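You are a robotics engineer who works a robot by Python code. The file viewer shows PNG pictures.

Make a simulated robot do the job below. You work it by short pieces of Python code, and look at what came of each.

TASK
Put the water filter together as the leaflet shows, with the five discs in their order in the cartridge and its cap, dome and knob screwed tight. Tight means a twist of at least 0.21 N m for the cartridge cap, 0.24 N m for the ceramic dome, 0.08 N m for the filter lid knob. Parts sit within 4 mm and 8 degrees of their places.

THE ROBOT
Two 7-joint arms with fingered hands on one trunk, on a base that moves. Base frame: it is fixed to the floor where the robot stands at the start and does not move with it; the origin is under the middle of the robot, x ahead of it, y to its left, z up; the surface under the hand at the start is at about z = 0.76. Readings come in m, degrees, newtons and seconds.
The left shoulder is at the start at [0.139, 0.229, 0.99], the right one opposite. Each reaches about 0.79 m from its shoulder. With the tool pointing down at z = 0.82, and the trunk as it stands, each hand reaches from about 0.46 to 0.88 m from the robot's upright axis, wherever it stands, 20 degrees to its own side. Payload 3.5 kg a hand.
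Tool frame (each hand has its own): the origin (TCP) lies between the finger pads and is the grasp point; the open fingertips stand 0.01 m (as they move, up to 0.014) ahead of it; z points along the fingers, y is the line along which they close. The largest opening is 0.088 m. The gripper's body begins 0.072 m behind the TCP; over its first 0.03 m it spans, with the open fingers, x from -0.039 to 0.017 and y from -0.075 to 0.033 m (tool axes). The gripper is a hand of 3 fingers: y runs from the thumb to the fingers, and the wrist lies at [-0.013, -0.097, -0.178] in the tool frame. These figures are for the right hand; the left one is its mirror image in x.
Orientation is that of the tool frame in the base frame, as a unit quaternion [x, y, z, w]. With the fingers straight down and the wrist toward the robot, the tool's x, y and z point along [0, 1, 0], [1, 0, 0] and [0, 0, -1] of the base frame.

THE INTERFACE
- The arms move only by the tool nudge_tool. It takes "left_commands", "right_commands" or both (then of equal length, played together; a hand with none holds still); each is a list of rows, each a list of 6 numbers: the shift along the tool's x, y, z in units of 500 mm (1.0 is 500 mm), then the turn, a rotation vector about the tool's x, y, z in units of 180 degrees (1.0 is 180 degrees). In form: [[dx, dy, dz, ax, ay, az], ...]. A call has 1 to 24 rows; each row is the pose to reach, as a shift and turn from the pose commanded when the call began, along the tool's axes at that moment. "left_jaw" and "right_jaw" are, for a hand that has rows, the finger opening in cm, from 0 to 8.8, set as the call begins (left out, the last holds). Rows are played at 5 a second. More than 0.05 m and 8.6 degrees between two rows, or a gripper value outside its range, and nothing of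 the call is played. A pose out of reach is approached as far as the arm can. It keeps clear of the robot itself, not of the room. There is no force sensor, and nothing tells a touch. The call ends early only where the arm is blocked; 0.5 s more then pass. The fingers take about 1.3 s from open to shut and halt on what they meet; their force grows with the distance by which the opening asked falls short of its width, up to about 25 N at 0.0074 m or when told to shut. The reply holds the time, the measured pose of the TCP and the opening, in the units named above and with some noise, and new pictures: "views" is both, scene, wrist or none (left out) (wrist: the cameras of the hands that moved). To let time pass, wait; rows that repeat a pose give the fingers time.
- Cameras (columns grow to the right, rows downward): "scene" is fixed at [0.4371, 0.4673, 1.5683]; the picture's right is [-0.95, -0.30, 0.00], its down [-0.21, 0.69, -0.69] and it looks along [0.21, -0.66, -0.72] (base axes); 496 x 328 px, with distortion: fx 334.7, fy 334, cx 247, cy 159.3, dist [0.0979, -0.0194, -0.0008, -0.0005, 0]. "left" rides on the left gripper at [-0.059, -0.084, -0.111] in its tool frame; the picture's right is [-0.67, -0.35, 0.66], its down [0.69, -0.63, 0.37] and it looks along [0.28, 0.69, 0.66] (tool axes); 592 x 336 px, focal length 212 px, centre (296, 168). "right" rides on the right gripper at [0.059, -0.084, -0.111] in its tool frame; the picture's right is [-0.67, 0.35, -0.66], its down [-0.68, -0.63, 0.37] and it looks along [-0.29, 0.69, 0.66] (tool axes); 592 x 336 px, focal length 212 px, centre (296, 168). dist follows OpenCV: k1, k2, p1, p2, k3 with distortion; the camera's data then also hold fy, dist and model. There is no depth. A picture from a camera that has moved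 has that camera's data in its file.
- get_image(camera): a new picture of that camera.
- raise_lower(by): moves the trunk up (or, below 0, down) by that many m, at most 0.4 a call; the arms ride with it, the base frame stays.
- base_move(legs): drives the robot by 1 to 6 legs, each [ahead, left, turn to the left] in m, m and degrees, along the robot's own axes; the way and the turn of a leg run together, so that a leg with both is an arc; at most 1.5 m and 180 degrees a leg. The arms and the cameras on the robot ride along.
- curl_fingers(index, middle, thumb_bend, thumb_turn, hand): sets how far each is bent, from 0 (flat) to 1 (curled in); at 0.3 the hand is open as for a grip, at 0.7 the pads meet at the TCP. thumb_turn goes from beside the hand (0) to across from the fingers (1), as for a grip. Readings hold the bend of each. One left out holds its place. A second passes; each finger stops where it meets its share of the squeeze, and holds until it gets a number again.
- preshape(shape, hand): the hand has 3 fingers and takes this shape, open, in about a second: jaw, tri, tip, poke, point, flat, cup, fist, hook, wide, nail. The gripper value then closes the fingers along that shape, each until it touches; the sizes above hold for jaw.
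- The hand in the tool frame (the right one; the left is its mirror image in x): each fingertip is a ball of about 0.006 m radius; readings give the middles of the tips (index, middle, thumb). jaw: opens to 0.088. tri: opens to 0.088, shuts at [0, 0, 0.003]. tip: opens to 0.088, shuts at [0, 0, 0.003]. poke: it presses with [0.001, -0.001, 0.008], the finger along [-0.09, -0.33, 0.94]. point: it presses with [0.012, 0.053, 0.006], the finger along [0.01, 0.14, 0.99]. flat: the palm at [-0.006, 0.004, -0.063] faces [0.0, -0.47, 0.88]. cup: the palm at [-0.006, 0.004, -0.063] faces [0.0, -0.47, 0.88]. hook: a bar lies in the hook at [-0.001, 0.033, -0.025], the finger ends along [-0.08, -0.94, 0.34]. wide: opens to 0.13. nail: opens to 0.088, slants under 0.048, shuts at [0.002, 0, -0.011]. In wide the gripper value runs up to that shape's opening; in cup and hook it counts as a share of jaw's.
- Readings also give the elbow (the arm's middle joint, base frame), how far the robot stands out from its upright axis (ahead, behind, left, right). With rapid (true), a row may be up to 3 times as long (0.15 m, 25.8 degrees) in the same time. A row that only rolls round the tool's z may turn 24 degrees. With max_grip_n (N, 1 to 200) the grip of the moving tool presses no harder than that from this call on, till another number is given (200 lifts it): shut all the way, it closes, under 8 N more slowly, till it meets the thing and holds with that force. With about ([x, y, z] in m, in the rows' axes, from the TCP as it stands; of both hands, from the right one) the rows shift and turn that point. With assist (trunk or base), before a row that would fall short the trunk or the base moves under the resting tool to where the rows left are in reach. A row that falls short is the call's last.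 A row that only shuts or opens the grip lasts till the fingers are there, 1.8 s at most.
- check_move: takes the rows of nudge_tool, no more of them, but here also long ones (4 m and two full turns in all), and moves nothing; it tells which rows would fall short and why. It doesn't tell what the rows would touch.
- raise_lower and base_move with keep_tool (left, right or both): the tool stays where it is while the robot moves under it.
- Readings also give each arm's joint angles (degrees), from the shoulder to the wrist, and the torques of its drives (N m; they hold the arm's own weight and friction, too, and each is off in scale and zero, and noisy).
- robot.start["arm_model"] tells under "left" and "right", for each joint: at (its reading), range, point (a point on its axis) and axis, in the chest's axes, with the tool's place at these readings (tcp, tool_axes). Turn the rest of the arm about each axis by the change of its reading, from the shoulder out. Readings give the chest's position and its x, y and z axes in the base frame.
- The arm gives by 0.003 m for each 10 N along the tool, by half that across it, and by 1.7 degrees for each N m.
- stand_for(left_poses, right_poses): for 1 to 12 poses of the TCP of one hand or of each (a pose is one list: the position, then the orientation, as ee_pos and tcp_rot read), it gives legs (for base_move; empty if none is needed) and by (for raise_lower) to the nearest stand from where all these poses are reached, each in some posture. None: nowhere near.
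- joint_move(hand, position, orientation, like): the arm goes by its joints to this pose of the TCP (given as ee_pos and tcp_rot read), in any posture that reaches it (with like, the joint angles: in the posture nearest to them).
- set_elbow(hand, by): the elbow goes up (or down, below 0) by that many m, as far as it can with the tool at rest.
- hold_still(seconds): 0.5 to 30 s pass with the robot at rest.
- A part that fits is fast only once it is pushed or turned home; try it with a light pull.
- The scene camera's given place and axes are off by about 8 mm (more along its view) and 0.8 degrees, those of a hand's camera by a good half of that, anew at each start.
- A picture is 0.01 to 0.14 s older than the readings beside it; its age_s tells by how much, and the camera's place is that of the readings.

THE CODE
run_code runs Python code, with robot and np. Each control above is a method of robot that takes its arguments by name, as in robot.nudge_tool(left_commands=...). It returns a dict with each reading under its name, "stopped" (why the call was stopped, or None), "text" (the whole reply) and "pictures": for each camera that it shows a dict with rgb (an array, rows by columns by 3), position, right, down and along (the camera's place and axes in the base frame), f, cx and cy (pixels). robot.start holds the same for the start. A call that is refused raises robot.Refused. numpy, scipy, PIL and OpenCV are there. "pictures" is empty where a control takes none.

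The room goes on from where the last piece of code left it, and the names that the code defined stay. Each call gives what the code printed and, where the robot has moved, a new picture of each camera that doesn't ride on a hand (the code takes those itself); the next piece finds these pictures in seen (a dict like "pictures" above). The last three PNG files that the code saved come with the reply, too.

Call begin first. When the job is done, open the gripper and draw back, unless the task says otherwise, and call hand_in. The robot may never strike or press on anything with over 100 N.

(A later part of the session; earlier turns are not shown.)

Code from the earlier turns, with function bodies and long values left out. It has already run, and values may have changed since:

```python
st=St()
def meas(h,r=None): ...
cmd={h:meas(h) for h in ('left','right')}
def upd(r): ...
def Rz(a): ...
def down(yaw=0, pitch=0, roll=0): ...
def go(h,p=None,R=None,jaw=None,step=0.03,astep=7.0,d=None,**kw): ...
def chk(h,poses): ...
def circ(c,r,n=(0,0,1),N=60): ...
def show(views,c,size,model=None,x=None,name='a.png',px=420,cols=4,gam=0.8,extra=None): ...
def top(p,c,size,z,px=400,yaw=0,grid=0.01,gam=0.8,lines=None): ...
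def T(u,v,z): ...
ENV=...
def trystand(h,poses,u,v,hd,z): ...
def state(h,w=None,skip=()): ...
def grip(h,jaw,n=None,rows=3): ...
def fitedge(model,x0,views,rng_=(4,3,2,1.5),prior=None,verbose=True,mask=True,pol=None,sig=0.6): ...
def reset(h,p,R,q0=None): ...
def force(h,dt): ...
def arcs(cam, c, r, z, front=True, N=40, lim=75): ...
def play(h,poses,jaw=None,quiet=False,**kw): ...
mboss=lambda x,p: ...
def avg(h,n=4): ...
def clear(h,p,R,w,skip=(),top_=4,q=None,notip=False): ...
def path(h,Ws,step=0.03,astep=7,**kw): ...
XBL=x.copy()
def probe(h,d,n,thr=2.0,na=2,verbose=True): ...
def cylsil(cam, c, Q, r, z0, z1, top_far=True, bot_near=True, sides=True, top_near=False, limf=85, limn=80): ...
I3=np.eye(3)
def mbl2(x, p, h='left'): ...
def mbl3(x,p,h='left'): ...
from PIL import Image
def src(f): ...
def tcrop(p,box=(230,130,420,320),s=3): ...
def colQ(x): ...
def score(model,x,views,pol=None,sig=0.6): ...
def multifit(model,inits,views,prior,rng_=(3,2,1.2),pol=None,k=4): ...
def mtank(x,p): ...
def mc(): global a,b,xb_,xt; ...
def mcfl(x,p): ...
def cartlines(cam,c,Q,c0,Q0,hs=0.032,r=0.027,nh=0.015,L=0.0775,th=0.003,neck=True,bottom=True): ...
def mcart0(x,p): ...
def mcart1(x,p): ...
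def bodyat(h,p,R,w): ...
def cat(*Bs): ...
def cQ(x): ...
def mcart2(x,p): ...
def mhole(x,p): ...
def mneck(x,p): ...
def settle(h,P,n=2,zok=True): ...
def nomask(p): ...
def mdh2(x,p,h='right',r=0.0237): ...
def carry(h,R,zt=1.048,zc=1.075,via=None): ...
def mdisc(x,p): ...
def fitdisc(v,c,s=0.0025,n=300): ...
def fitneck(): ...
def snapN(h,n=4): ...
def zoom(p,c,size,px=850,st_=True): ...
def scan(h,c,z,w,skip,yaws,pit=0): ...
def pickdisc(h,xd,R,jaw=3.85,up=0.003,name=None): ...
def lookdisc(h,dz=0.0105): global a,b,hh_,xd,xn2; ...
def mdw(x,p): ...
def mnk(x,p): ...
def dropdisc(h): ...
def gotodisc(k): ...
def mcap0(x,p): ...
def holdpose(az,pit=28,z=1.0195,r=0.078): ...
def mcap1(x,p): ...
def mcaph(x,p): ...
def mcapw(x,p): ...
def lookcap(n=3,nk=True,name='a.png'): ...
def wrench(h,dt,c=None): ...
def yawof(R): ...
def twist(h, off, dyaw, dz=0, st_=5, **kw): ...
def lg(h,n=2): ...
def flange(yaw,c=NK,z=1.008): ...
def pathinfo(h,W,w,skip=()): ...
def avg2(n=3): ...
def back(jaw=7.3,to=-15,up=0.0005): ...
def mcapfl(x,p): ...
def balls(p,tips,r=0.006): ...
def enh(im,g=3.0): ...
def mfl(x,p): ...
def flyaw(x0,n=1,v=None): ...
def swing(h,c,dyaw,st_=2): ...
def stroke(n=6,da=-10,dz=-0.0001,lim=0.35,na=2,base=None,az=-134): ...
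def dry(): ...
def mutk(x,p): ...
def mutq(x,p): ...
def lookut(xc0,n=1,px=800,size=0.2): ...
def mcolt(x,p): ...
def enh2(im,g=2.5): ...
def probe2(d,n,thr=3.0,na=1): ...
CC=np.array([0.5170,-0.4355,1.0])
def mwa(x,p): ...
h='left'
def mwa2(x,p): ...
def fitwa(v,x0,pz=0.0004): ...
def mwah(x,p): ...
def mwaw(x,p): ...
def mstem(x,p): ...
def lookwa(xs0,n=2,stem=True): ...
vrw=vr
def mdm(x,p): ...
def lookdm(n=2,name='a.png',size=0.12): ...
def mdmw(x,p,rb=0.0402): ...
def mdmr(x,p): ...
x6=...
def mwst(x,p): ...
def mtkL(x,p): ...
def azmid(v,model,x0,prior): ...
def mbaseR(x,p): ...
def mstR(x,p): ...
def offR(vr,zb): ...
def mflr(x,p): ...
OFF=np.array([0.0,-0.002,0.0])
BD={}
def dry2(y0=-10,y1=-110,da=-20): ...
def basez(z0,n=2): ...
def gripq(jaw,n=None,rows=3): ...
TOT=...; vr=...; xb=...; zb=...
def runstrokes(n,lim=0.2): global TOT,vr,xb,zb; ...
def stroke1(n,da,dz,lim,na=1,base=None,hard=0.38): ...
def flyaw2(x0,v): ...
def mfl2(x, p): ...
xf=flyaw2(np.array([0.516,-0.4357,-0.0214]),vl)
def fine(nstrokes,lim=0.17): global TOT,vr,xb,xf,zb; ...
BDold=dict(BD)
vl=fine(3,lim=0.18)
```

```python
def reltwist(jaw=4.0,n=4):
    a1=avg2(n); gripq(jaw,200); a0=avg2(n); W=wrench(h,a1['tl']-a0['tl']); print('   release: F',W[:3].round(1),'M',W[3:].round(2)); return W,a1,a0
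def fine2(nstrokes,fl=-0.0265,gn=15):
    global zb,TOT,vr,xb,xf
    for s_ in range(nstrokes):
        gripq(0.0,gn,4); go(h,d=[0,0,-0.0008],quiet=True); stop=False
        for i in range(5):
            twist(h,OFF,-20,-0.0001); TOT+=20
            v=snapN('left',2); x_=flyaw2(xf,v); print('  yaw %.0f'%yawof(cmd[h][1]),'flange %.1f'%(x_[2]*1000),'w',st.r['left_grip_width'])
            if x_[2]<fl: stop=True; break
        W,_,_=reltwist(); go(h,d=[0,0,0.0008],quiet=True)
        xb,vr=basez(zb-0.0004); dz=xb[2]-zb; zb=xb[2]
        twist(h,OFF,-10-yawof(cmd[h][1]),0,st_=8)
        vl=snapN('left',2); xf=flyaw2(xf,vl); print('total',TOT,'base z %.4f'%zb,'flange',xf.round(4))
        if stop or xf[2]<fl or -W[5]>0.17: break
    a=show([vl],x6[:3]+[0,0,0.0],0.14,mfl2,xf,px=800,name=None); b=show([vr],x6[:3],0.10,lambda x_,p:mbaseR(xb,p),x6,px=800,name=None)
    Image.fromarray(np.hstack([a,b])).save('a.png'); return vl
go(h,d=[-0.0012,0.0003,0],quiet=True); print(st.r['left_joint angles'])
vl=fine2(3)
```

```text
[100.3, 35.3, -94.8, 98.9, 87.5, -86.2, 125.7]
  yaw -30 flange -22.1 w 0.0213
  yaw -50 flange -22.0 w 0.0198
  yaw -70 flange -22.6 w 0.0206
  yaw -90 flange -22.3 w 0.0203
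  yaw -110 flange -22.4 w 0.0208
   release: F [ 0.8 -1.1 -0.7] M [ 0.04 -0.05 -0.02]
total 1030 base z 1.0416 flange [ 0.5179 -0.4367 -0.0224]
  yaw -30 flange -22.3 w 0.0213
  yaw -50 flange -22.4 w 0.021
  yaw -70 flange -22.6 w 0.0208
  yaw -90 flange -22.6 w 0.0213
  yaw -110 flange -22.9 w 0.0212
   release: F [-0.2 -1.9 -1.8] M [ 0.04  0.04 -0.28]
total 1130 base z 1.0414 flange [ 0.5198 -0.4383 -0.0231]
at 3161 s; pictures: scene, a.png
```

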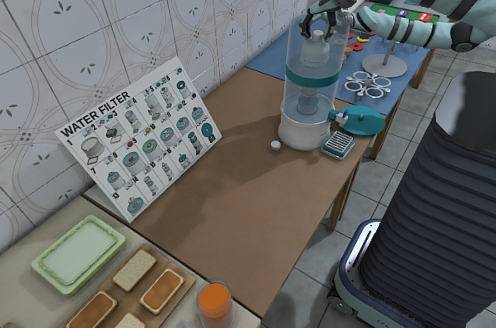

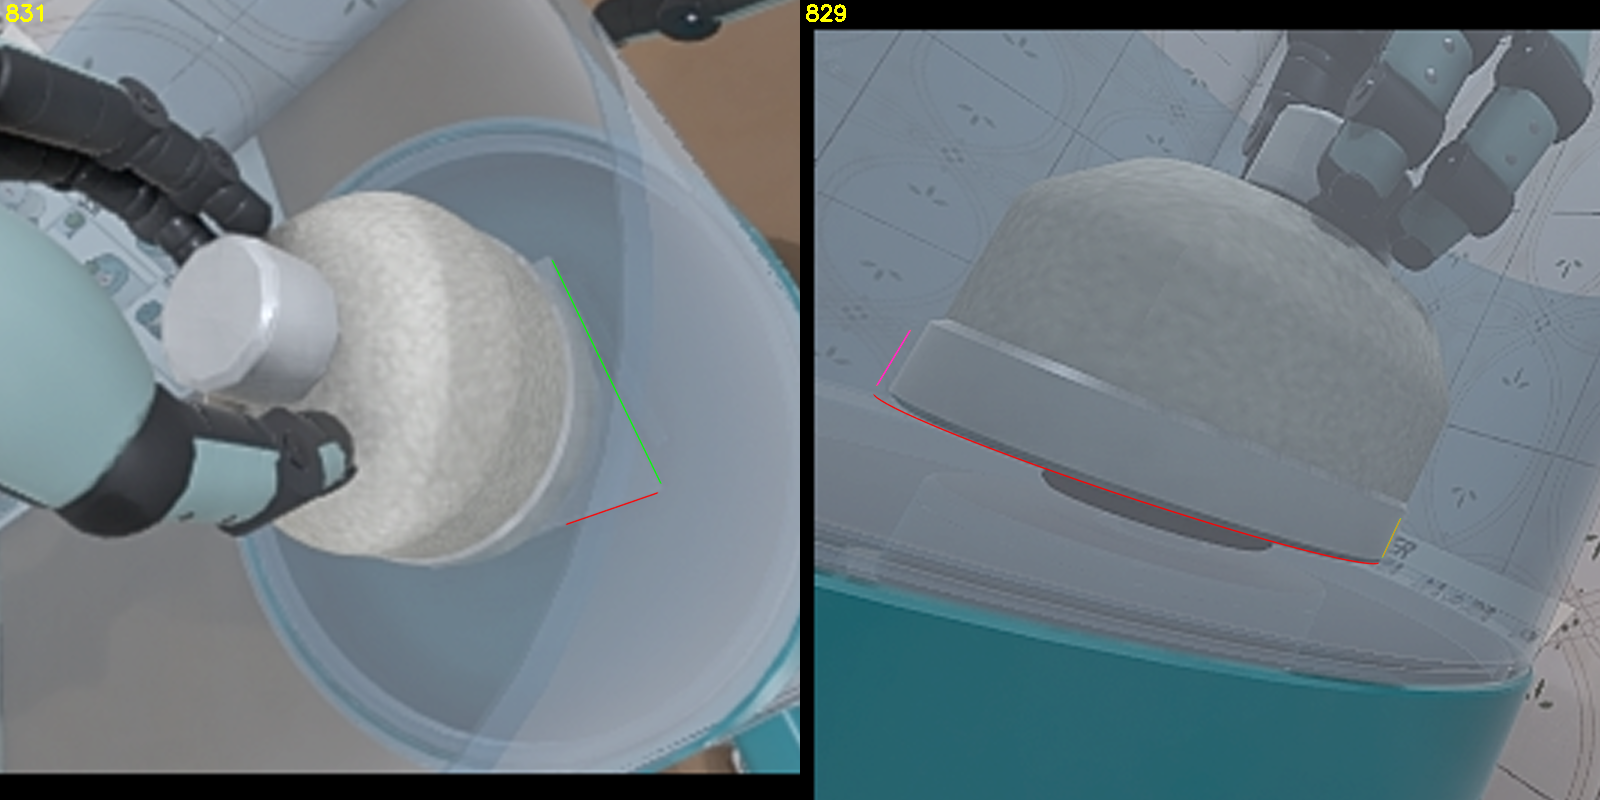

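```python
twist(h,OFF,-45,0,st_=8); BD.clear()
for i in range(9):
    twist(h,OFF,-5); 
    if i%2==0: BD[int(round(yawof(cmd[h][1])))]=avg2(5)
twist(h,OFF,45,0,st_=8); twist(h,OFF,-5)
print(meas(h)[0])
gripq(0.0,20,4); go(h,d=[0,0,-0.002],quiet=True)
v0=snapN('left',2); VV=[v0]
for i in range(8):
    o=stroke1(1,-5,0,9,na=4); v=snapN('left',2); VV.append(v); x_=flyaw2(xf,v); print('      flange %.1f'%(x_[2]*1000),st.r['left_fingertips'])
    if -o[0][5]>0.35 or x_[2]<-0.027: break
bx=(262,140,352,260)
Image.fromarray(np.hstack([tcrop(q,bx,5) for q in (VV[0],VV[len(VV)//2],VV[-1])])).save('a.png')
```

```text
[ 0.5188 -0.4381  1.1082]
  yaw -64.6 [ 0.5188 -0.4384  1.1085] F [-1.  -0.2 -2.6] Mz -0.11 w 0.0196
      flange -23.5 [[-0.0068, 0.0149, 0.0025], [0.0081, 0.0157, 0.0025], [-0.0015, -0.0184, 0.0017]]
  yaw -69.1 [ 0.5178 -0.4379  1.1097] F [ 1.1  0.6 -2.3] Mz -0.29 w 0.0196
      flange -22.7 [[-0.0068, 0.0149, 0.0025], [0.0081, 0.0157, 0.0025], [-0.0004, -0.0194, 0.0021]]
  yaw -74.3 [ 0.5176 -0.438   1.1096] F [ 0.3 -0.1 -2.9] Mz -0.33 w 0.0195
      flange -24.2 [[-0.0068, 0.0149, 0.0025], [0.0081, 0.0157, 0.0025], [-0.0004, -0.0194, 0.0021]]
  yaw -79.3 [ 0.5178 -0.4378  1.1095] F [-0.6 -0.2 -2.9] Mz -0.29 w 0.0194
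      flange -24.2 [[-0.0068, 0.0149, 0.0025], [0.0071, 0.0155, 0.0032], [-0.0004, -0.0194, 0.0021]]
  yaw -84.5 [ 0.5172 -0.4379  1.1086] F [ 1.4 -0.7 -3.4] Mz -0.20 w 0.0194
      flange -31.7 [[-0.0076, 0.0144, 0.0031], [0.0067, 0.0163, 0.0034], [0.0014, -0.0201, 0.0024]]
at 3204 s; pictures: scene, a.png
```

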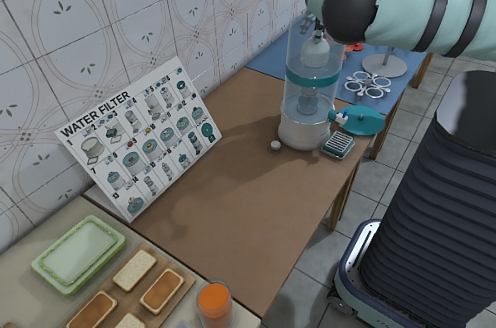

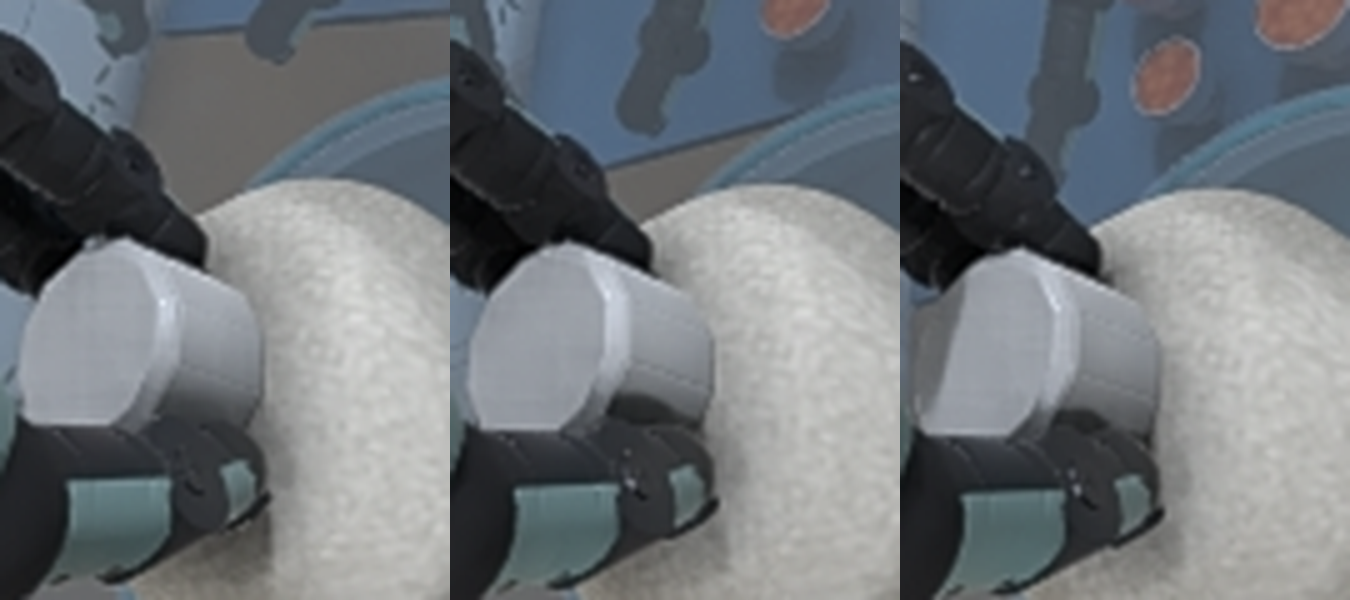

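```python
W,a1,a0=reltwist(); go(h,d=[0,0,0.002],quiet=True)
v=snapN('left',4); xf=flyaw2(np.array([0.518,-0.437,-0.029]),v); print(xf.round(4))
vr=nomask(snapN('right',3))
a=enh2(top(v,[0.517,-0.436],0.16,1.009,700,yaw=-20),2.0); b=top(v,[0.41,-0.395],0.16,0.905,700,yaw=-20)
Image.fromarray(np.hstack([a,b])).save('a.png')
Image.fromarray(np.hstack([tcrop(q,(0,0,330,336),2) for q in (vrw,vr)])).save('b.png')
```

```text
release: F [-0.5 -0.5 -3.5] M [ 0.06 -0.   -0.19]
[ 0.5177 -0.4374 -0.0319]
at 3214 s; pictures: scene, a.png, b.png
```

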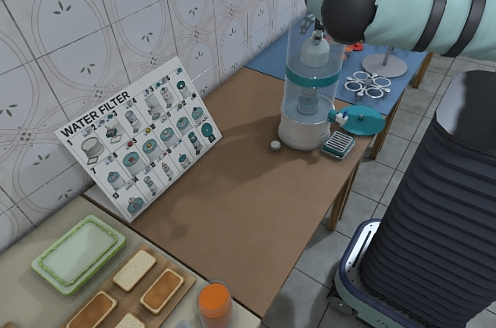

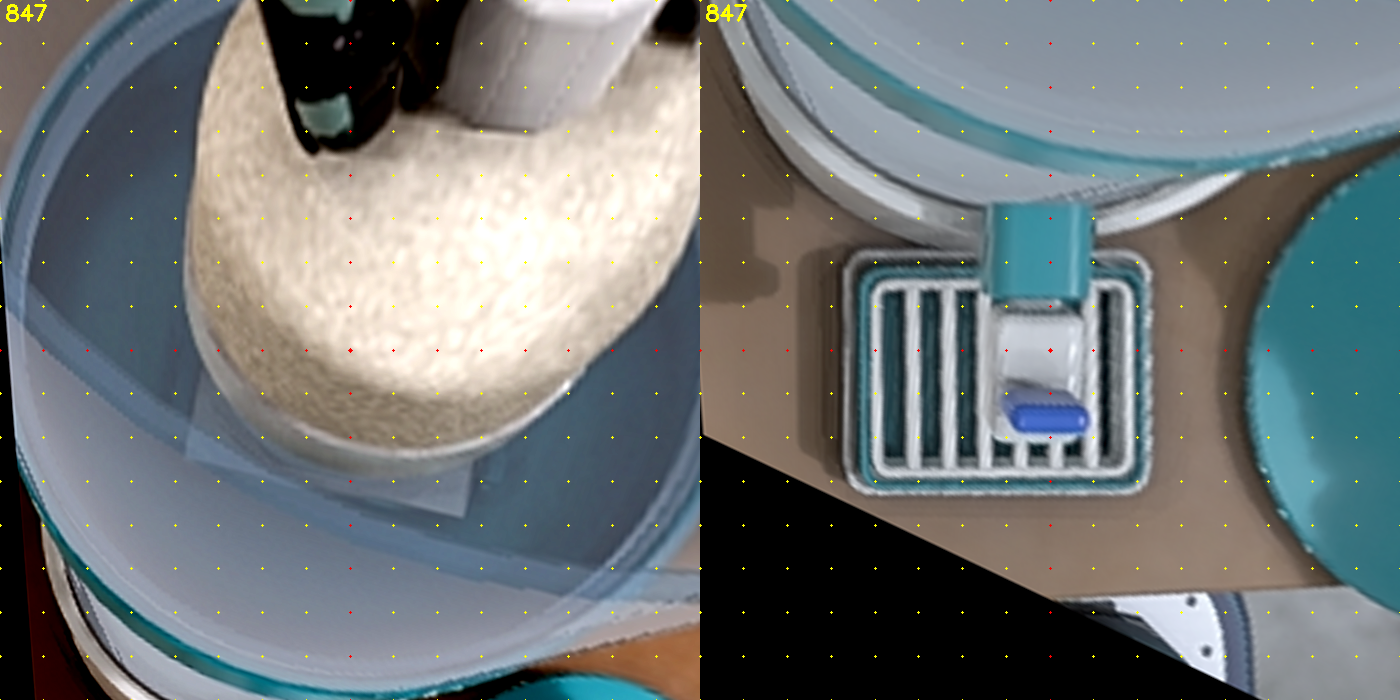

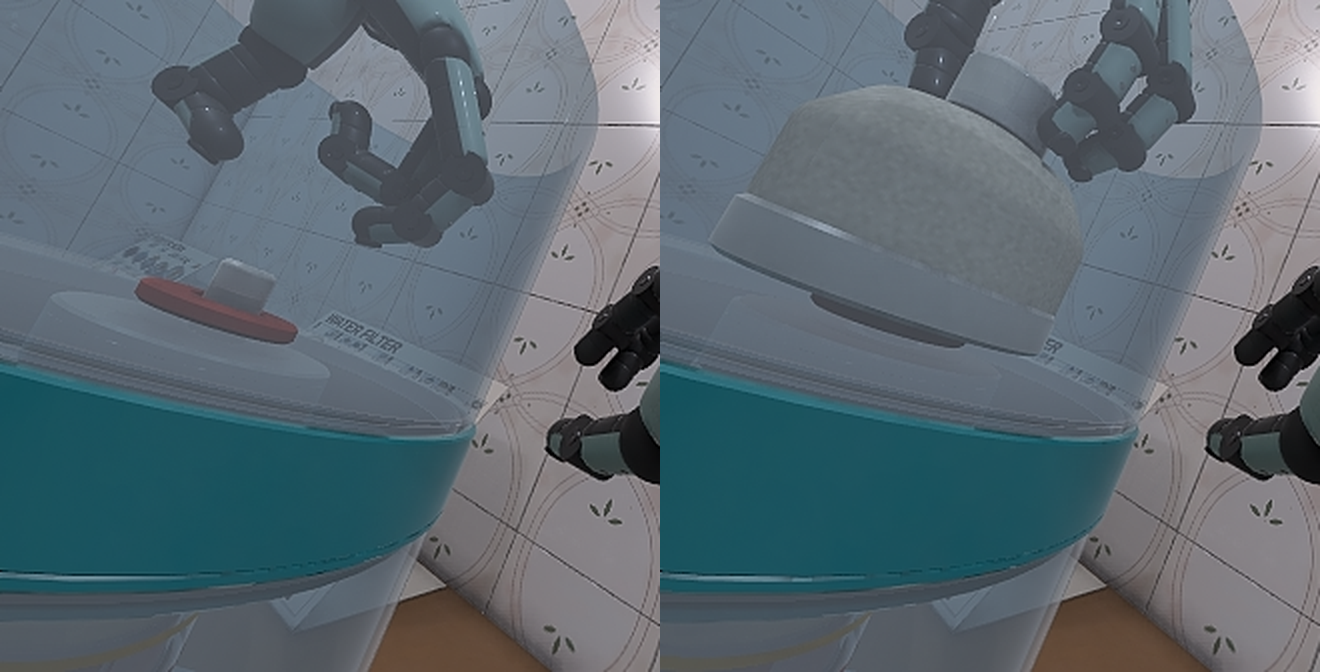

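```python
gripq(0.0,15,4); a0=avg2(3); go(h,d=[0,0,0.0012],quiet=True); a=avg2(3); print('lift F',force(h,a['tl']-a0['tl']).round(1))
for i in range(9):
    twist(h,OFF,3); v=snapN('left',2); xf=flyaw2(xf+[0,0,0.004],v); a=avg2(2); W=wrench(h,a['tl']-a0['tl'])
    print('  yaw %.1f'%a['y'],'flange %.1f'%(xf[2]*1000),'F',W[:3].round(1),'Mz %.2f'%W[5])
    if xf[2]>-0.0165: break
go(h,d=[0,0,-0.0012],quiet=True)
W,a1,a0=reltwist()
v=snapN('left',4); xf=flyaw2(xf,v); print(xf.round(4)); xb,vr=basez(zb); print(xb.round(4))
a=enh2(top(v,[0.517,-0.436],0.16,1.009,700,yaw=-20),2.0); b=show([vr],x6[:3],0.10,lambda x_,p:mbaseR(xb,p),x6,px=700,name=None)
Image.fromarray(np.hstack([a,b])).save('a.png')
```

```text
lift F [ 1.4 -2.6  2.7]
  yaw -82.1 flange -36.0 F [ 1.3 -0.6  2.8] Mz -0.06
  yaw -79.1 flange -29.0 F [0.4 0.5 1.2] Mz -0.02
  yaw -76.2 flange -26.5 F [ 2.2 -1.4  2.4] Mz 0.03
  yaw -73.3 flange -27.2 F [ 2.8 -0.1  0.8] Mz 0.14
  yaw -69.9 flange -15.9 F [ 1.9 -1.2  0.5] Mz 0.01
   release: F [ 0.7  0.5 -0.5] M [-0.04 -0.08 -0.09]
[ 0.5201 -0.4383 -0.0144]
[ 0.5173 -0.4363  1.0414  0.0396]
at 3241 s; pictures: scene, a.png
```

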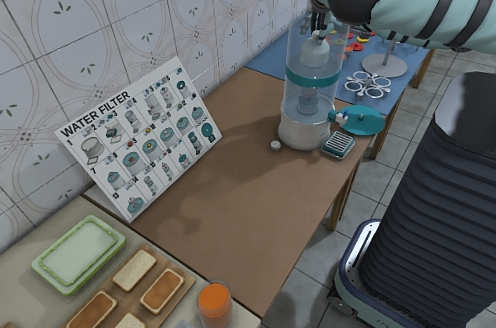

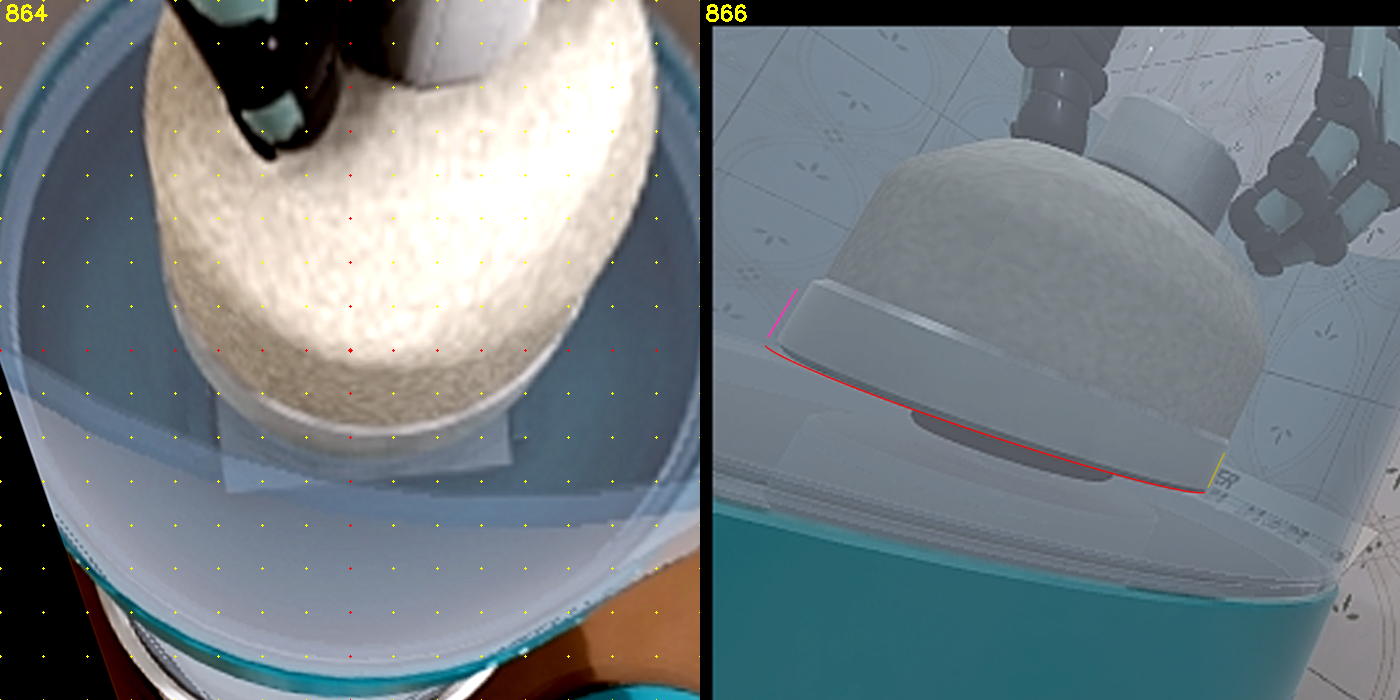

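```python
go(h,d=[0,0,0.0005],quiet=True)
twist(h,OFF,-55-yawof(cmd[h][1]),0,st_=8); BD.clear()
for i in range(9):
    twist(h,OFF,-5)
    if i%2==0: BD[int(round(yawof(cmd[h][1])))]=avg2(5)
twist(h,OFF,45,0,st_=8); twist(h,OFF,-5)
gripq(0.0,25,4)
print(probe(h,[0,0,-0.0012],9,thr=11,na=1))
v0=snapN('left',2); VV=[v0]
for i in range(10):
    o=stroke1(1,-4,0,9,na=4); v=snapN('left',2); VV.append(v); xf=flyaw2(xf,v); print('      flange %.1f'%(xf[2]*1000),st.r['left_fingertips'])
    if -o[0][5]>0.42 or xf[2]<-0.024: break
Image.fromarray(np.hstack([tcrop(q,bx,5) for q in (VV[0],VV[len(VV)//2],VV[-1])])).save('a.png')
```

```text
p [ 0.517  -0.4384  1.1097] lag 1.1 F [-0.7  1.2 -1.4] w 0.0168
  p [ 0.5169 -0.4383  1.1095] lag 2.1 F [-1.   0.9 -3.3] w 0.0169
  p [ 0.5164 -0.4387  1.1097] lag 3.5 F [-1.4  1.6 -6.3] w 0.0181
  p [ 0.5163 -0.4388  1.1096] lag 4.6 F [-1.8  4.4 -7.5] w 0.0184
  p [ 0.5163 -0.4389  1.1094] lag 5.6 F [-2.3  4.  -9.7] w 0.0183
  p [ 0.5164 -0.4389  1.1093] lag 6.7 F [ -2.9   3.5 -11.9] w 0.0183
True
  yaw -63.8 [ 0.5159 -0.4385  1.1091] F [ -1.7  -1.4 -12. ] Mz 0.15 w 0.0180
      flange -13.9 [[-0.0064, 0.0125, 0.0031], [0.0082, 0.0159, 0.0033], [-0.0006, -0.0175, 0.0023]]
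  yaw -67.7 [ 0.517  -0.4386  1.1082] F [ -1.4  -1.7 -11.8] Mz -0.16 w 0.0178
      flange -13.3 [[-0.0064, 0.0125, 0.0031], [0.0078, 0.0163, 0.0031], [-0.001, -0.0193, 0.0023]]
  yaw -71.0 [ 0.5166 -0.4386  1.1082] F [  0.6  -1.2 -11.5] Mz -0.39 w 0.0181
      flange -14.4 [[-0.0064, 0.0125, 0.0031], [0.0078, 0.0163, 0.0031], [0.0003, -0.019, 0.002]]
  yaw -75.2 [ 0.5162 -0.4383  1.1085] F [  1.4  -1.6 -11.6] Mz -0.51 w 0.0181
      flange -15.0 [[-0.0064, 0.0125, 0.0031], [0.0078, 0.0163, 0.0031], [0.0006, -0.0196, 0.0022]]
at 3287 s; pictures: scene, a.png
```

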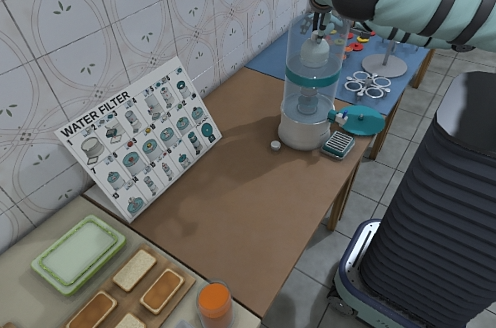

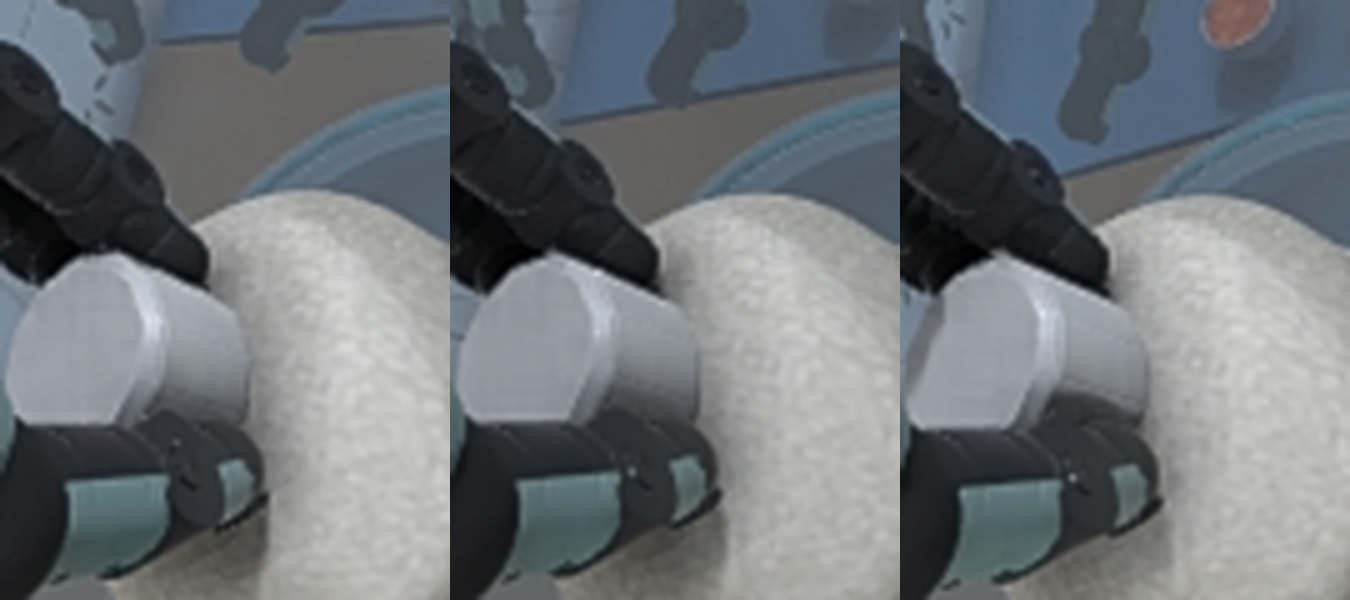

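```python
o=stroke1(1,0,0,9,na=8)
o=stroke1(2,4,0,9,na=3)
go(h,d=[0,0,0.0065],step=0.002,quiet=True); o=stroke1(1,0,0,9,na=3)
v=snapN('left',3); xf=flyaw2(xf,v); print(xf.round(4))
for i in range(4):
    if xf[2]<-0.018: break
    o=stroke1(1,-2.5,0,9,na=2); v=snapN('left',3); xf=flyaw2(xf,v); print('     ',xf.round(4))
gripq(4.2,200); go(h,d=[0,0,0.003],quiet=True)
v=snapN('left',4); xf=flyaw2(xf,v); print(xf.round(4)); xb,vr=basez(zb); print(xb.round(4))
a=enh2(top(v,[0.517,-0.436],0.16,1.009,700,yaw=-20),2.0); b=show([vr],x6[:3],0.10,lambda x_,p:mbaseR(xb,p),x6,px=700,name=None)
Image.fromarray(np.hstack([a,b])).save('a.png')
```

```text
yaw -75.2 [ 0.5161 -0.4386  1.1083] F [  2.5  -2.  -11.6] Mz -0.54 w 0.0183
  yaw -71.7 [ 0.516  -0.4393  1.1079] F [  2.4   0.9 -11. ] Mz -0.32 w 0.0174
  yaw -67.8 [ 0.5139 -0.4394  1.1084] F [  1.6   0.1 -10.2] Mz -0.08 w 0.0174
  yaw -68.2 [ 0.5159 -0.439   1.1091] F [4.8 1.6 1.6] Mz 0.16 w 0.0172
[ 0.5206 -0.4372 -0.0155]
  yaw -70.5 [ 0.515  -0.4396  1.1096] F [ 4.9 -1.6  1.3] Mz 0.15 w 0.0171
      [ 0.521  -0.4377 -0.0139]
  yaw -72.8 [ 0.5151 -0.4391  1.1094] F [4.9 0.4 2.3] Mz -0.12 w 0.0171
      [ 0.5212 -0.438  -0.0142]
  yaw -75.1 [ 0.515  -0.4382  1.1088] F [ 4.3 -2.4 -0.5] Mz -0.21 w 0.0172
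      [ 0.5213 -0.4367 -0.016 ]
  yaw -77.4 [ 0.5153 -0.4382  1.1089] F [ 5.2 -3.9 -1.1] Mz -0.33 w 0.0168
      [ 0.5214 -0.4363 -0.0171]
[ 0.5199 -0.4379 -0.0174]
[ 0.5176 -0.4365  1.0415  0.0396]
at 3318 s; pictures: scene, a.png
```

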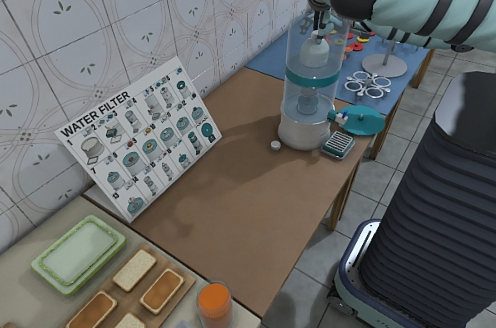

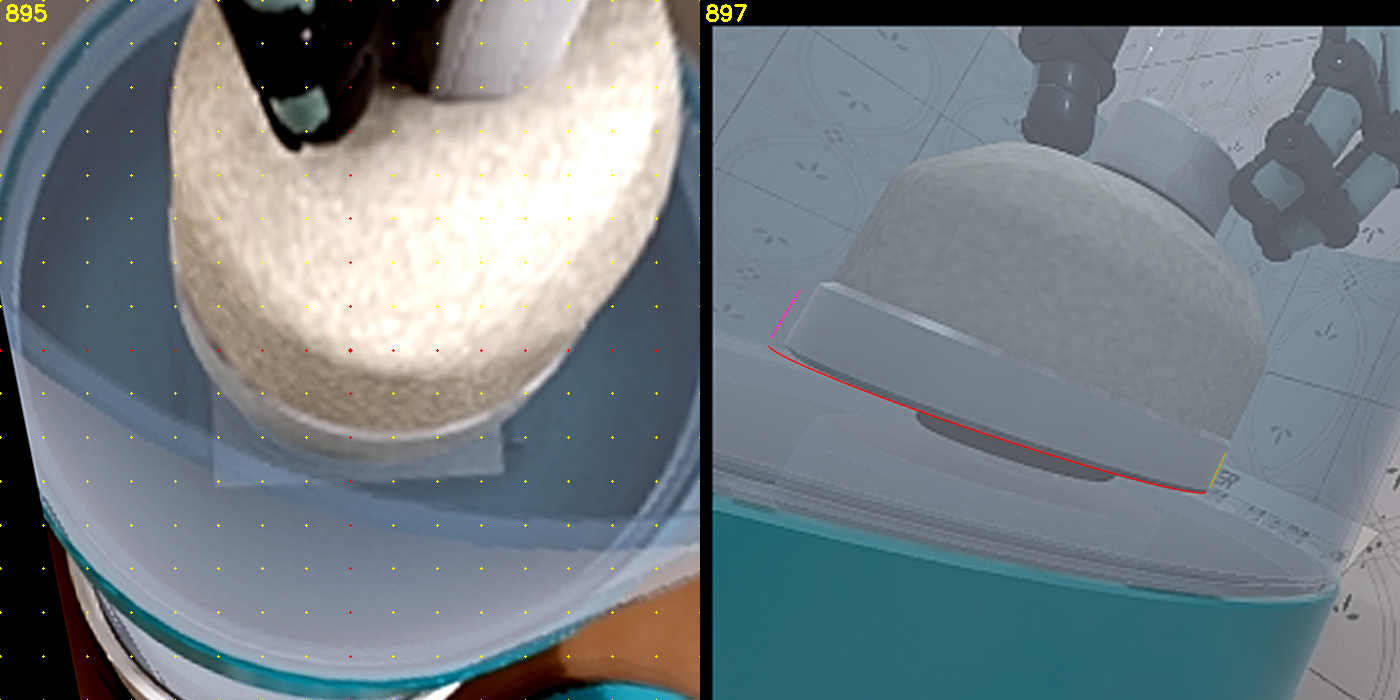

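```python
go(h,np.r_[cmd[h][0][:2],1.20],step=0.015)
ENV['dome']=('cyl',np.array([0.519,-0.437]),0.042,1.04,1.10); ENV['domek']=('cyl',np.array([0.519,-0.437]),0.016,1.04,1.118)
go(h,np.r_[0.55,-0.37,1.20],down(-80))
vl=snapN('left',3); vr=nomask(snapN('right',3))
def mstack(x,p):
    cam=p['position']; Q=colQ(x); c=np.array(x[:3]); cl=Q.T@(cam-c)
    if p['h']=='right': return 2*cylsil(cam,c,Q,0.0798,-0.10,-0.01,top_far=False,bot_near=False)+[c+arcs(cl,[0,0],0.0802,-0.109,front=True,lim=70)@Q.T]
    L=[arcs(cl,[0,0],0.0798,0,front=False,lim=85),arcs(cl,[0,0],0.0768,0,front=True,lim=72),arcs(cl,[0,0],0.0802,-0.109,lim=70)]
    return [c+l@Q.T for l in L]+cylsil(cam,c,Q,0.0798,-0.10,0,top_far=False,bot_near=False)
xq=multifit(mstack,[np.r_[CC[:2]+[a,b],1.139,0,0] for a in (-0.001,0.001,0.003) for b in (-0.003,-0.001,0.001)],[vl,vr],prior=[0.005,0.005,0.004,0.004,0.004],k=3)
a=show([vl],np.r_[xq[:2],1.08],0.24,mstack,xq,px=750,name=None); b=show([vr],np.r_[xq[:2],1.05],0.17,mstack,xq,px=750,name=None)
Image.fromarray(np.hstack([a,b])).save('a.png')
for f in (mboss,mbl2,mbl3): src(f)
```

```text
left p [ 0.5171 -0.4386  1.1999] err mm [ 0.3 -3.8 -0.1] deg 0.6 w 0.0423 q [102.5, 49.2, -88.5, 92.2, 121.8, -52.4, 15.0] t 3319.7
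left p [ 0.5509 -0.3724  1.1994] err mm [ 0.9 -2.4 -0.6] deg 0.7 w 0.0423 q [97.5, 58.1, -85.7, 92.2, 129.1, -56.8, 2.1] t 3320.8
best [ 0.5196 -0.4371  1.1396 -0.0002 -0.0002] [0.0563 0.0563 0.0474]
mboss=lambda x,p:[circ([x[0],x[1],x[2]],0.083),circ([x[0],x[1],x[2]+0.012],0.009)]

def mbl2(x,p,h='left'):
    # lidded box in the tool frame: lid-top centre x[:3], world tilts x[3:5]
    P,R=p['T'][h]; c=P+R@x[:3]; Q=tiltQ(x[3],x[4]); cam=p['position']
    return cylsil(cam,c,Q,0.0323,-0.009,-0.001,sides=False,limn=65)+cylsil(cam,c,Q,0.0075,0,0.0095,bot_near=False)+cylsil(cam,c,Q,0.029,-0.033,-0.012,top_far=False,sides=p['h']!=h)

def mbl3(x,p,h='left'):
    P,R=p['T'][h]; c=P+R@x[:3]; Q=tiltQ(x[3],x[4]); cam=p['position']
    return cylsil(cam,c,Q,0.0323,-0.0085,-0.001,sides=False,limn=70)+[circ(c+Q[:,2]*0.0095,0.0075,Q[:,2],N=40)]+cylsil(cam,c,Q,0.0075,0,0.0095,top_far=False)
at 3324 s; pictures: scene, a.png
```

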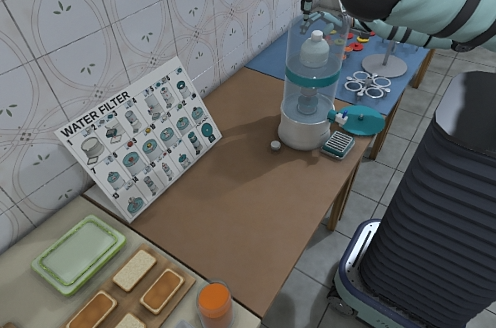

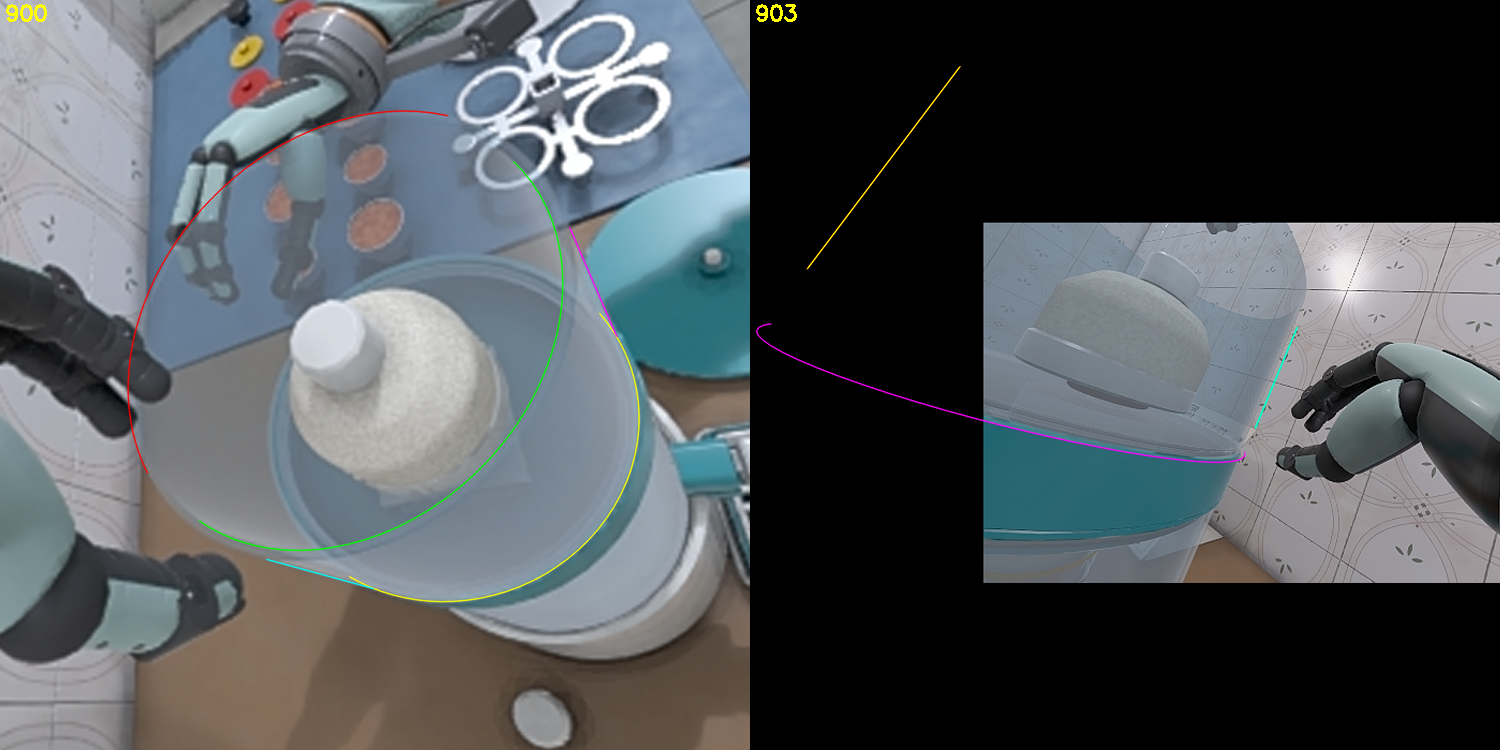

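```python
CC=np.array([0.5192,-0.4368,1.0])
for k in ('lower','cfloor','stem'):
    e=list(ENV[k]); e[1]=CC[:2].copy(); ENV[k]=tuple(e)
print(XBL)
for yaw in (20,45,70):
    print(yaw,clear('right',np.r_[XBL[:2],0.783],down(yaw),0.035,skip=('table','biglid','boss'),top_=2))
    for (u,v,z) in ((0.119,-0.28,1.29),(0.04,-0.28,1.22),(0.04,-0.28,1.29)):
        trystand('right',[(np.r_[XBL[:2],0.783],down(yaw)),(T(0.56,-0.46,1.0),down(yaw)),(np.r_[CC[:2],1.19],down(yaw))],u,v,-17,z)
```

```text
[ 0.3352 -0.5452  0.773 ]
20 [(78, 'stand', 'finger'), (78, 'tray', 'finger')]
(0.119, -0.28, -17, 1.29)  | ok  [ 19  43 -60  99  31 -44  41] (154, 'pole') | ok  [ 43  63 -53 116  71 -62  43] (191, 'pole') | ok  [ 81  35 -55  94  92 -90  63] (184, 'lower')
(0.04, -0.28, -17, 1.22)  | ok  [ 31  45 -54 101  49 -53  37] (158, 'pole') | ok  [ 55  60 -47 105  87 -71  36] (170, 'pole') | ok  [ 94  31 -52  71 100 -92  48] (178, 'lower')
(0.04, -0.28, -17, 1.29)  | ok  [ 29  38 -59  83  45 -39  28] (173, 'biglid') | ok  [ 50  55 -54  97  80 -60  29] (207, 'pole') | ok  [ 85  28 -55  70  93 -82  44] (186, 'lower')
45 [(69, 'tray', 'finger'), (76, 'stand', 'finger')]
(0.119, -0.28, -17, 1.29)  | ok  [ 26  46 -64  93  66 -35  -8] (129, 'pole') | ok  [ 47  64 -57 107  97 -55  -1] (193, 'pole') | ok  [ 84  38 -60  87 108 -76  25] (187, 'lower')
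(0.04, -0.28, -17, 1.22)  | ok  [ 35  46 -54  93  79 -49  -9] (136, 'pole') | ok  [ 57  59 -48  95 110 -71  -2] (169, 'pole') | ok  [ 95  30 -53  61 118 -88  13] (178, 'lower')
(0.04, -0.28, -17, 1.29)  | ok  [ 34  38 -61  74  85 -39 -26] (155, 'pole') | ok  [ 53  53 -55  86 107 -61 -13] (201, 'pole') | ok  [ 88  28 -58  59 114 -78   6] (187, 'lower')
70 [(68, 'tray', 'finger'), (79, 'stand', 'finger')]
(0.119, -0.28, -17, 1.29)  | ok  [ 29  42 -60  84  98 -51 -49] (118, 'pole') | ok  [ 49  59 -54  96 121 -71 -32] (184, 'pole') | ok  [ 85  34 -58  75 129 -84  -8] (185, 'lower')
(0.04, -0.28, -17, 1.22)  | ok  [ 38  42 -52  83 104 -64 -43] (124, 'pole') | ok  [ 61  53 -47  82 129 -87 -29] (164, 'pole') | ok  [ 100   23  -53   39  137 -101  -17] (173, 'lower')
(0.04, -0.28, -17, 1.29)  | ok  [ 36  32 -54  61 107 -61 -60] (147, 'pole') | ok  [ 55  46 -50  72 125 -82 -40] (195, 'pole') | ok  [ 91  19 -54  35 133 -95 -26] (183, 'lower')
at 3324 s; pictures: none, as the robot has not moved
```

```python
WL=[(np.r_[0.57,-0.20,1.20],down(-70))]
pathinfo('left',WL,0.042); print(path('left',WL))
reset('left',np.r_[0.58,-0.15,1.18],down(-70)); state('left')
RB=down(55)
pr,Rr=cmd['right']
WR=[(pr+[-0.02,-0.07,0.0],Rr),(np.r_[0.44,-0.63,0.98],RB),(np.r_[XBL[:2],0.87],RB)]
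pathinfo('right',WR,0.035); print(chk('right',WR).split('\n')[0])
```

```text
[ 0.57 -0.2   1.2 ] clear (51, 'lower', 'tip') arm (235, 'lower') gap 180 e 0.0001 [ 91.  84. -85. 102. 134. -58.  -7.]
left p [ 0.5692 -0.203   1.1999] err mm [-0.8 -3.  -0.1] deg 0.6 w 0.0423 q [90.7, 83.8, -84.3, 102.2, 133.5, -58.9, -5.4] t 3326.0
True
[ 48.  77. -31.  98. 126. -84.   1.] 2.68206845972187e-06
left p [ 0.58   -0.1488  1.1808] err mm [0.  1.2 0.8] deg 0.2 w 0.0423 q [48.4, 77.8, -30.5, 98.9, 126.8, -83.2, 0.6] t 3327.7
clear [(183, 'lower', 'finger'), (232, 'dome', 'finger'), (233, 'cfloor', 'tip'), (250, 'domek', 'finger')] arm (352, 'lower') elbow [0.2939 0.2263 1.2901] chest z 1.2952
   [ 0.538 -0.612  1.054] clear (30, 'lower', 'tip') arm (105, 'pole') gap 366 e 0.0001 [ 25.  23.  -9.  76. 128. -45. -55.]
   [ 0.44 -0.63  0.98] clear (81, 'lower', 'finger') arm (102, 'pole') gap 418 e 0.0000 [ 43.  50. -43.  87. 108. -73. -23.]
   [ 0.335 -0.545  0.87 ] clear (67, 'boss', 'tip') arm (137, 'pole') gap 427 e 0.0002 [ 23.  47. -48. 104.  81. -59. -15.]
every row is in reach
at 3328 s; pictures: scene
```

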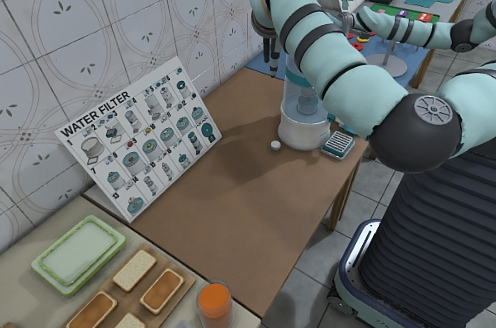

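```python
h='right'
print(path(h,WR,jaw=3.6))
v1=snapN(h,3)
go(h,np.r_[XBL[:2],0.82],step=0.015); v2=snapN(h,3)
def mlid(x,p):
    cam=p['position']; c=np.r_[x[:2],0]
    return [circ([x[0],x[1],x[2]],0.083,N=80)]+cylsil(cam,c,I3,0.009,x[2]+0.001,x[2]+x[3],top_near=True,limn=70)+cylsil(cam,c,I3,0.004,x[2]+x[3],x[2]+x[4],top_near=True,bot_near=False)
xl=multifit(mlid,[np.array([XBL[0]+a,XBL[1]+b,0.771,0.012,0.0235]) for a in (-0.002,0,0.002) for b in (-0.002,0,0.002)],[v1,v2],prior=[0.005,0.005,0.002,0.003,0.003])
a=show([v1,v2],xl[:3],0.2,mlid,xl,px=600,name=None); b=show([v1,v2],xl[:3]+[0,0,0.012],0.05,mlid,xl,px=600,name=None)
Image.fromarray(np.vstack([a,b])).save('a.png')
```

```text
right p [ 0.3361 -0.5447  0.8696] err mm [ 0.9  0.5 -0.4] deg 0.4 w 0.0355 q [23.2, 46.7, -48.6, 104.4, 81.0, -58.3, -15.2] t 3332.6
True
right p [ 0.335  -0.5442  0.8194] err mm [-0.2  1.  -0.6] deg 0.6 w 0.0355 q [21.3, 42.2, -50.2, 95.3, 79.9, -53.1, -24.2] t 3335.3
best [ 0.3353 -0.5448  0.7719  0.0119  0.0218] [0.0709 0.0712 0.0709 0.0709]
at 3337 s; pictures: scene, a.png
```

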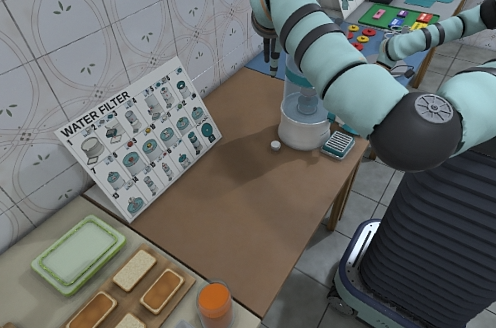

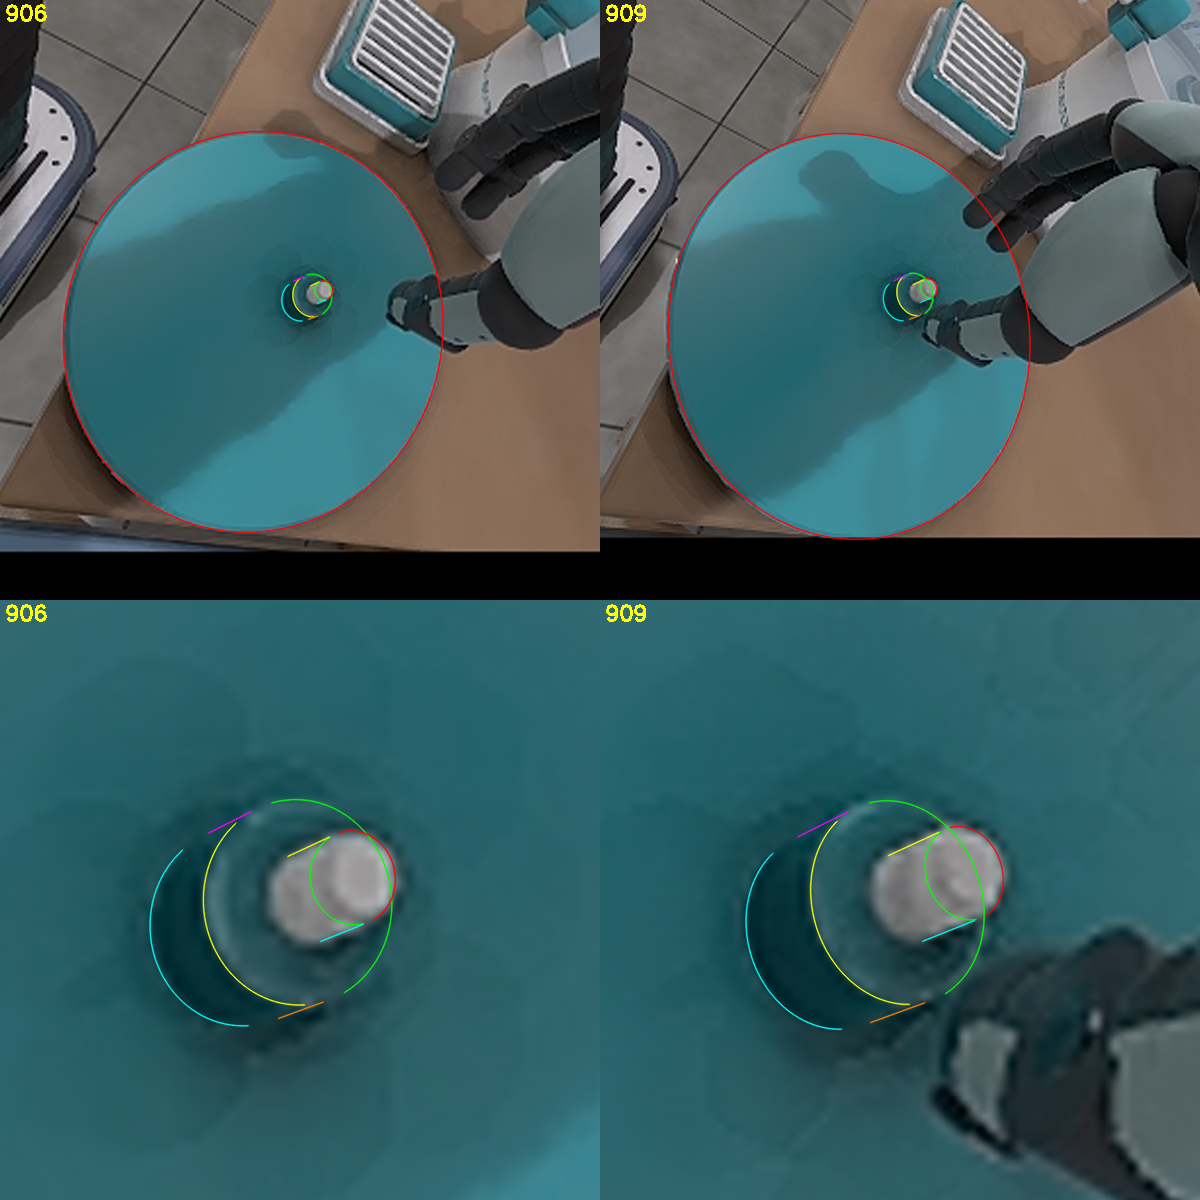

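```python
ENV.pop('biglid'); ENV.pop('boss')
go(h,np.r_[xl[:2],0.80],step=0.01,quiet=True)
e=settle(h,np.r_[xl[:2],0.80]); go(h,d=e*0.8+[0,0,-0.0145],step=0.006,quiet=True)
grip(h,2.5)
e=settle(h,np.r_[xl[:2],0.7855]); go(h,d=e*[0.7,0.7,0],quiet=True)
p0,t0,_=avg(h,2)
for i in range(8):
    go(h,d=[0,0,-0.0012],quiet=True); p,t,w=avg(h,1); F=force(h,t-t0); print('   ',p.round(4),F.round(1))
    if F[2]<-1.5: break
go(h,d=[0,0,-F[2]*0.0004+0.0006],quiet=True); print('grip z',avg(h,2)[0])
v0=snapN(h,1)
grip(h,1.7); grip(h,0.7)
v1=snapN(h,1)
go(h,d=[0,0,0.008],step=0.004,quiet=True)
P,R_=cmd[h]; play(h,[(P+[0,0,z],R_) for z in (0.012,0.012,0,0,0.012,0.012,0,0)],quiet=True); upd(robot.hold_still(seconds=3)); v2=snapN(h,2); print(st.r[h+'_grip_width'],st.r[h+'_fingertips'])
bxr=(100,90,340,330)
Image.fromarray(np.hstack([tcrop(x,bxr,2) for x in (v0,v1,v2)])).save('a.png')
Image.fromarray(np.hstack([tcrop(x,(240,180,320,270),6) for x in (v0,v1,v2)])).save('b.png')
```

```text
off [-0.3 -1.4  1.1]
right p [ 0.3361 -0.5447  0.7855] err mm [ 1.   1.2 -0.9] deg 0.5 w 0.0242 q [20.6, 38.9, -51.1, 88.1, 80.5, -49.5, -31.3] t 3341.1
   tips [[0.0082, 0.0188, 0.0034], [-0.0079, 0.0177, 0.0031], [0.0009, -0.019, 0.0032]] bend [0.59, 0.59, 0.6, 1.0]
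  off [-0.8 -0.1  0. ]
    [ 0.3339 -0.5445  0.7861] [-0.1 -0.1  0.1]
    [ 0.3345 -0.5454  0.7844] [-0.1 -0.1  0.1]
    [ 0.3348 -0.5436  0.7827] [-0.1 -0.1  0.1]
    [ 0.3348 -0.5438  0.7823] [-0.1 -0.1  0.1]
    [ 0.3339 -0.5436  0.7813] [ 0.6  0.2 -4. ]
grip z [ 0.3347 -0.5441  0.7824]
right p [ 0.3349 -0.5439  0.7828] err mm [0.4 2.  0.2] deg 0.5 w 0.0166 q [20.4, 38.6, -51.2, 87.5, 80.5, -49.0, -32.0] t 3352.3
   tips [[0.0068, 0.0137, 0.0024], [-0.007, 0.0132, 0.0023], [0.0012, -0.0112, 0.0022]] bend [0.63, 0.64, 0.63, 1.0]
right p [ 0.3348 -0.544   0.7825] err mm [ 0.3  1.9 -0.1] deg 0.3 w 0.0147 q [20.3, 38.6, -51.2, 87.4, 80.5, -48.8, -32.2] t 3353.3
   tips [[0.0075, 0.0118, 0.0029], [-0.007, 0.0132, 0.0023], [0.0014, -0.0095, 0.0014]] bend [0.65, 0.64, 0.64, 1.0]
0.0132 [[0.0069, 0.0115, 0.0035], [-0.0079, 0.0125, 0.0028], [-0.0004, -0.0103, 0.0006]]
at 3361 s; pictures: scene, a.png, b.png
```

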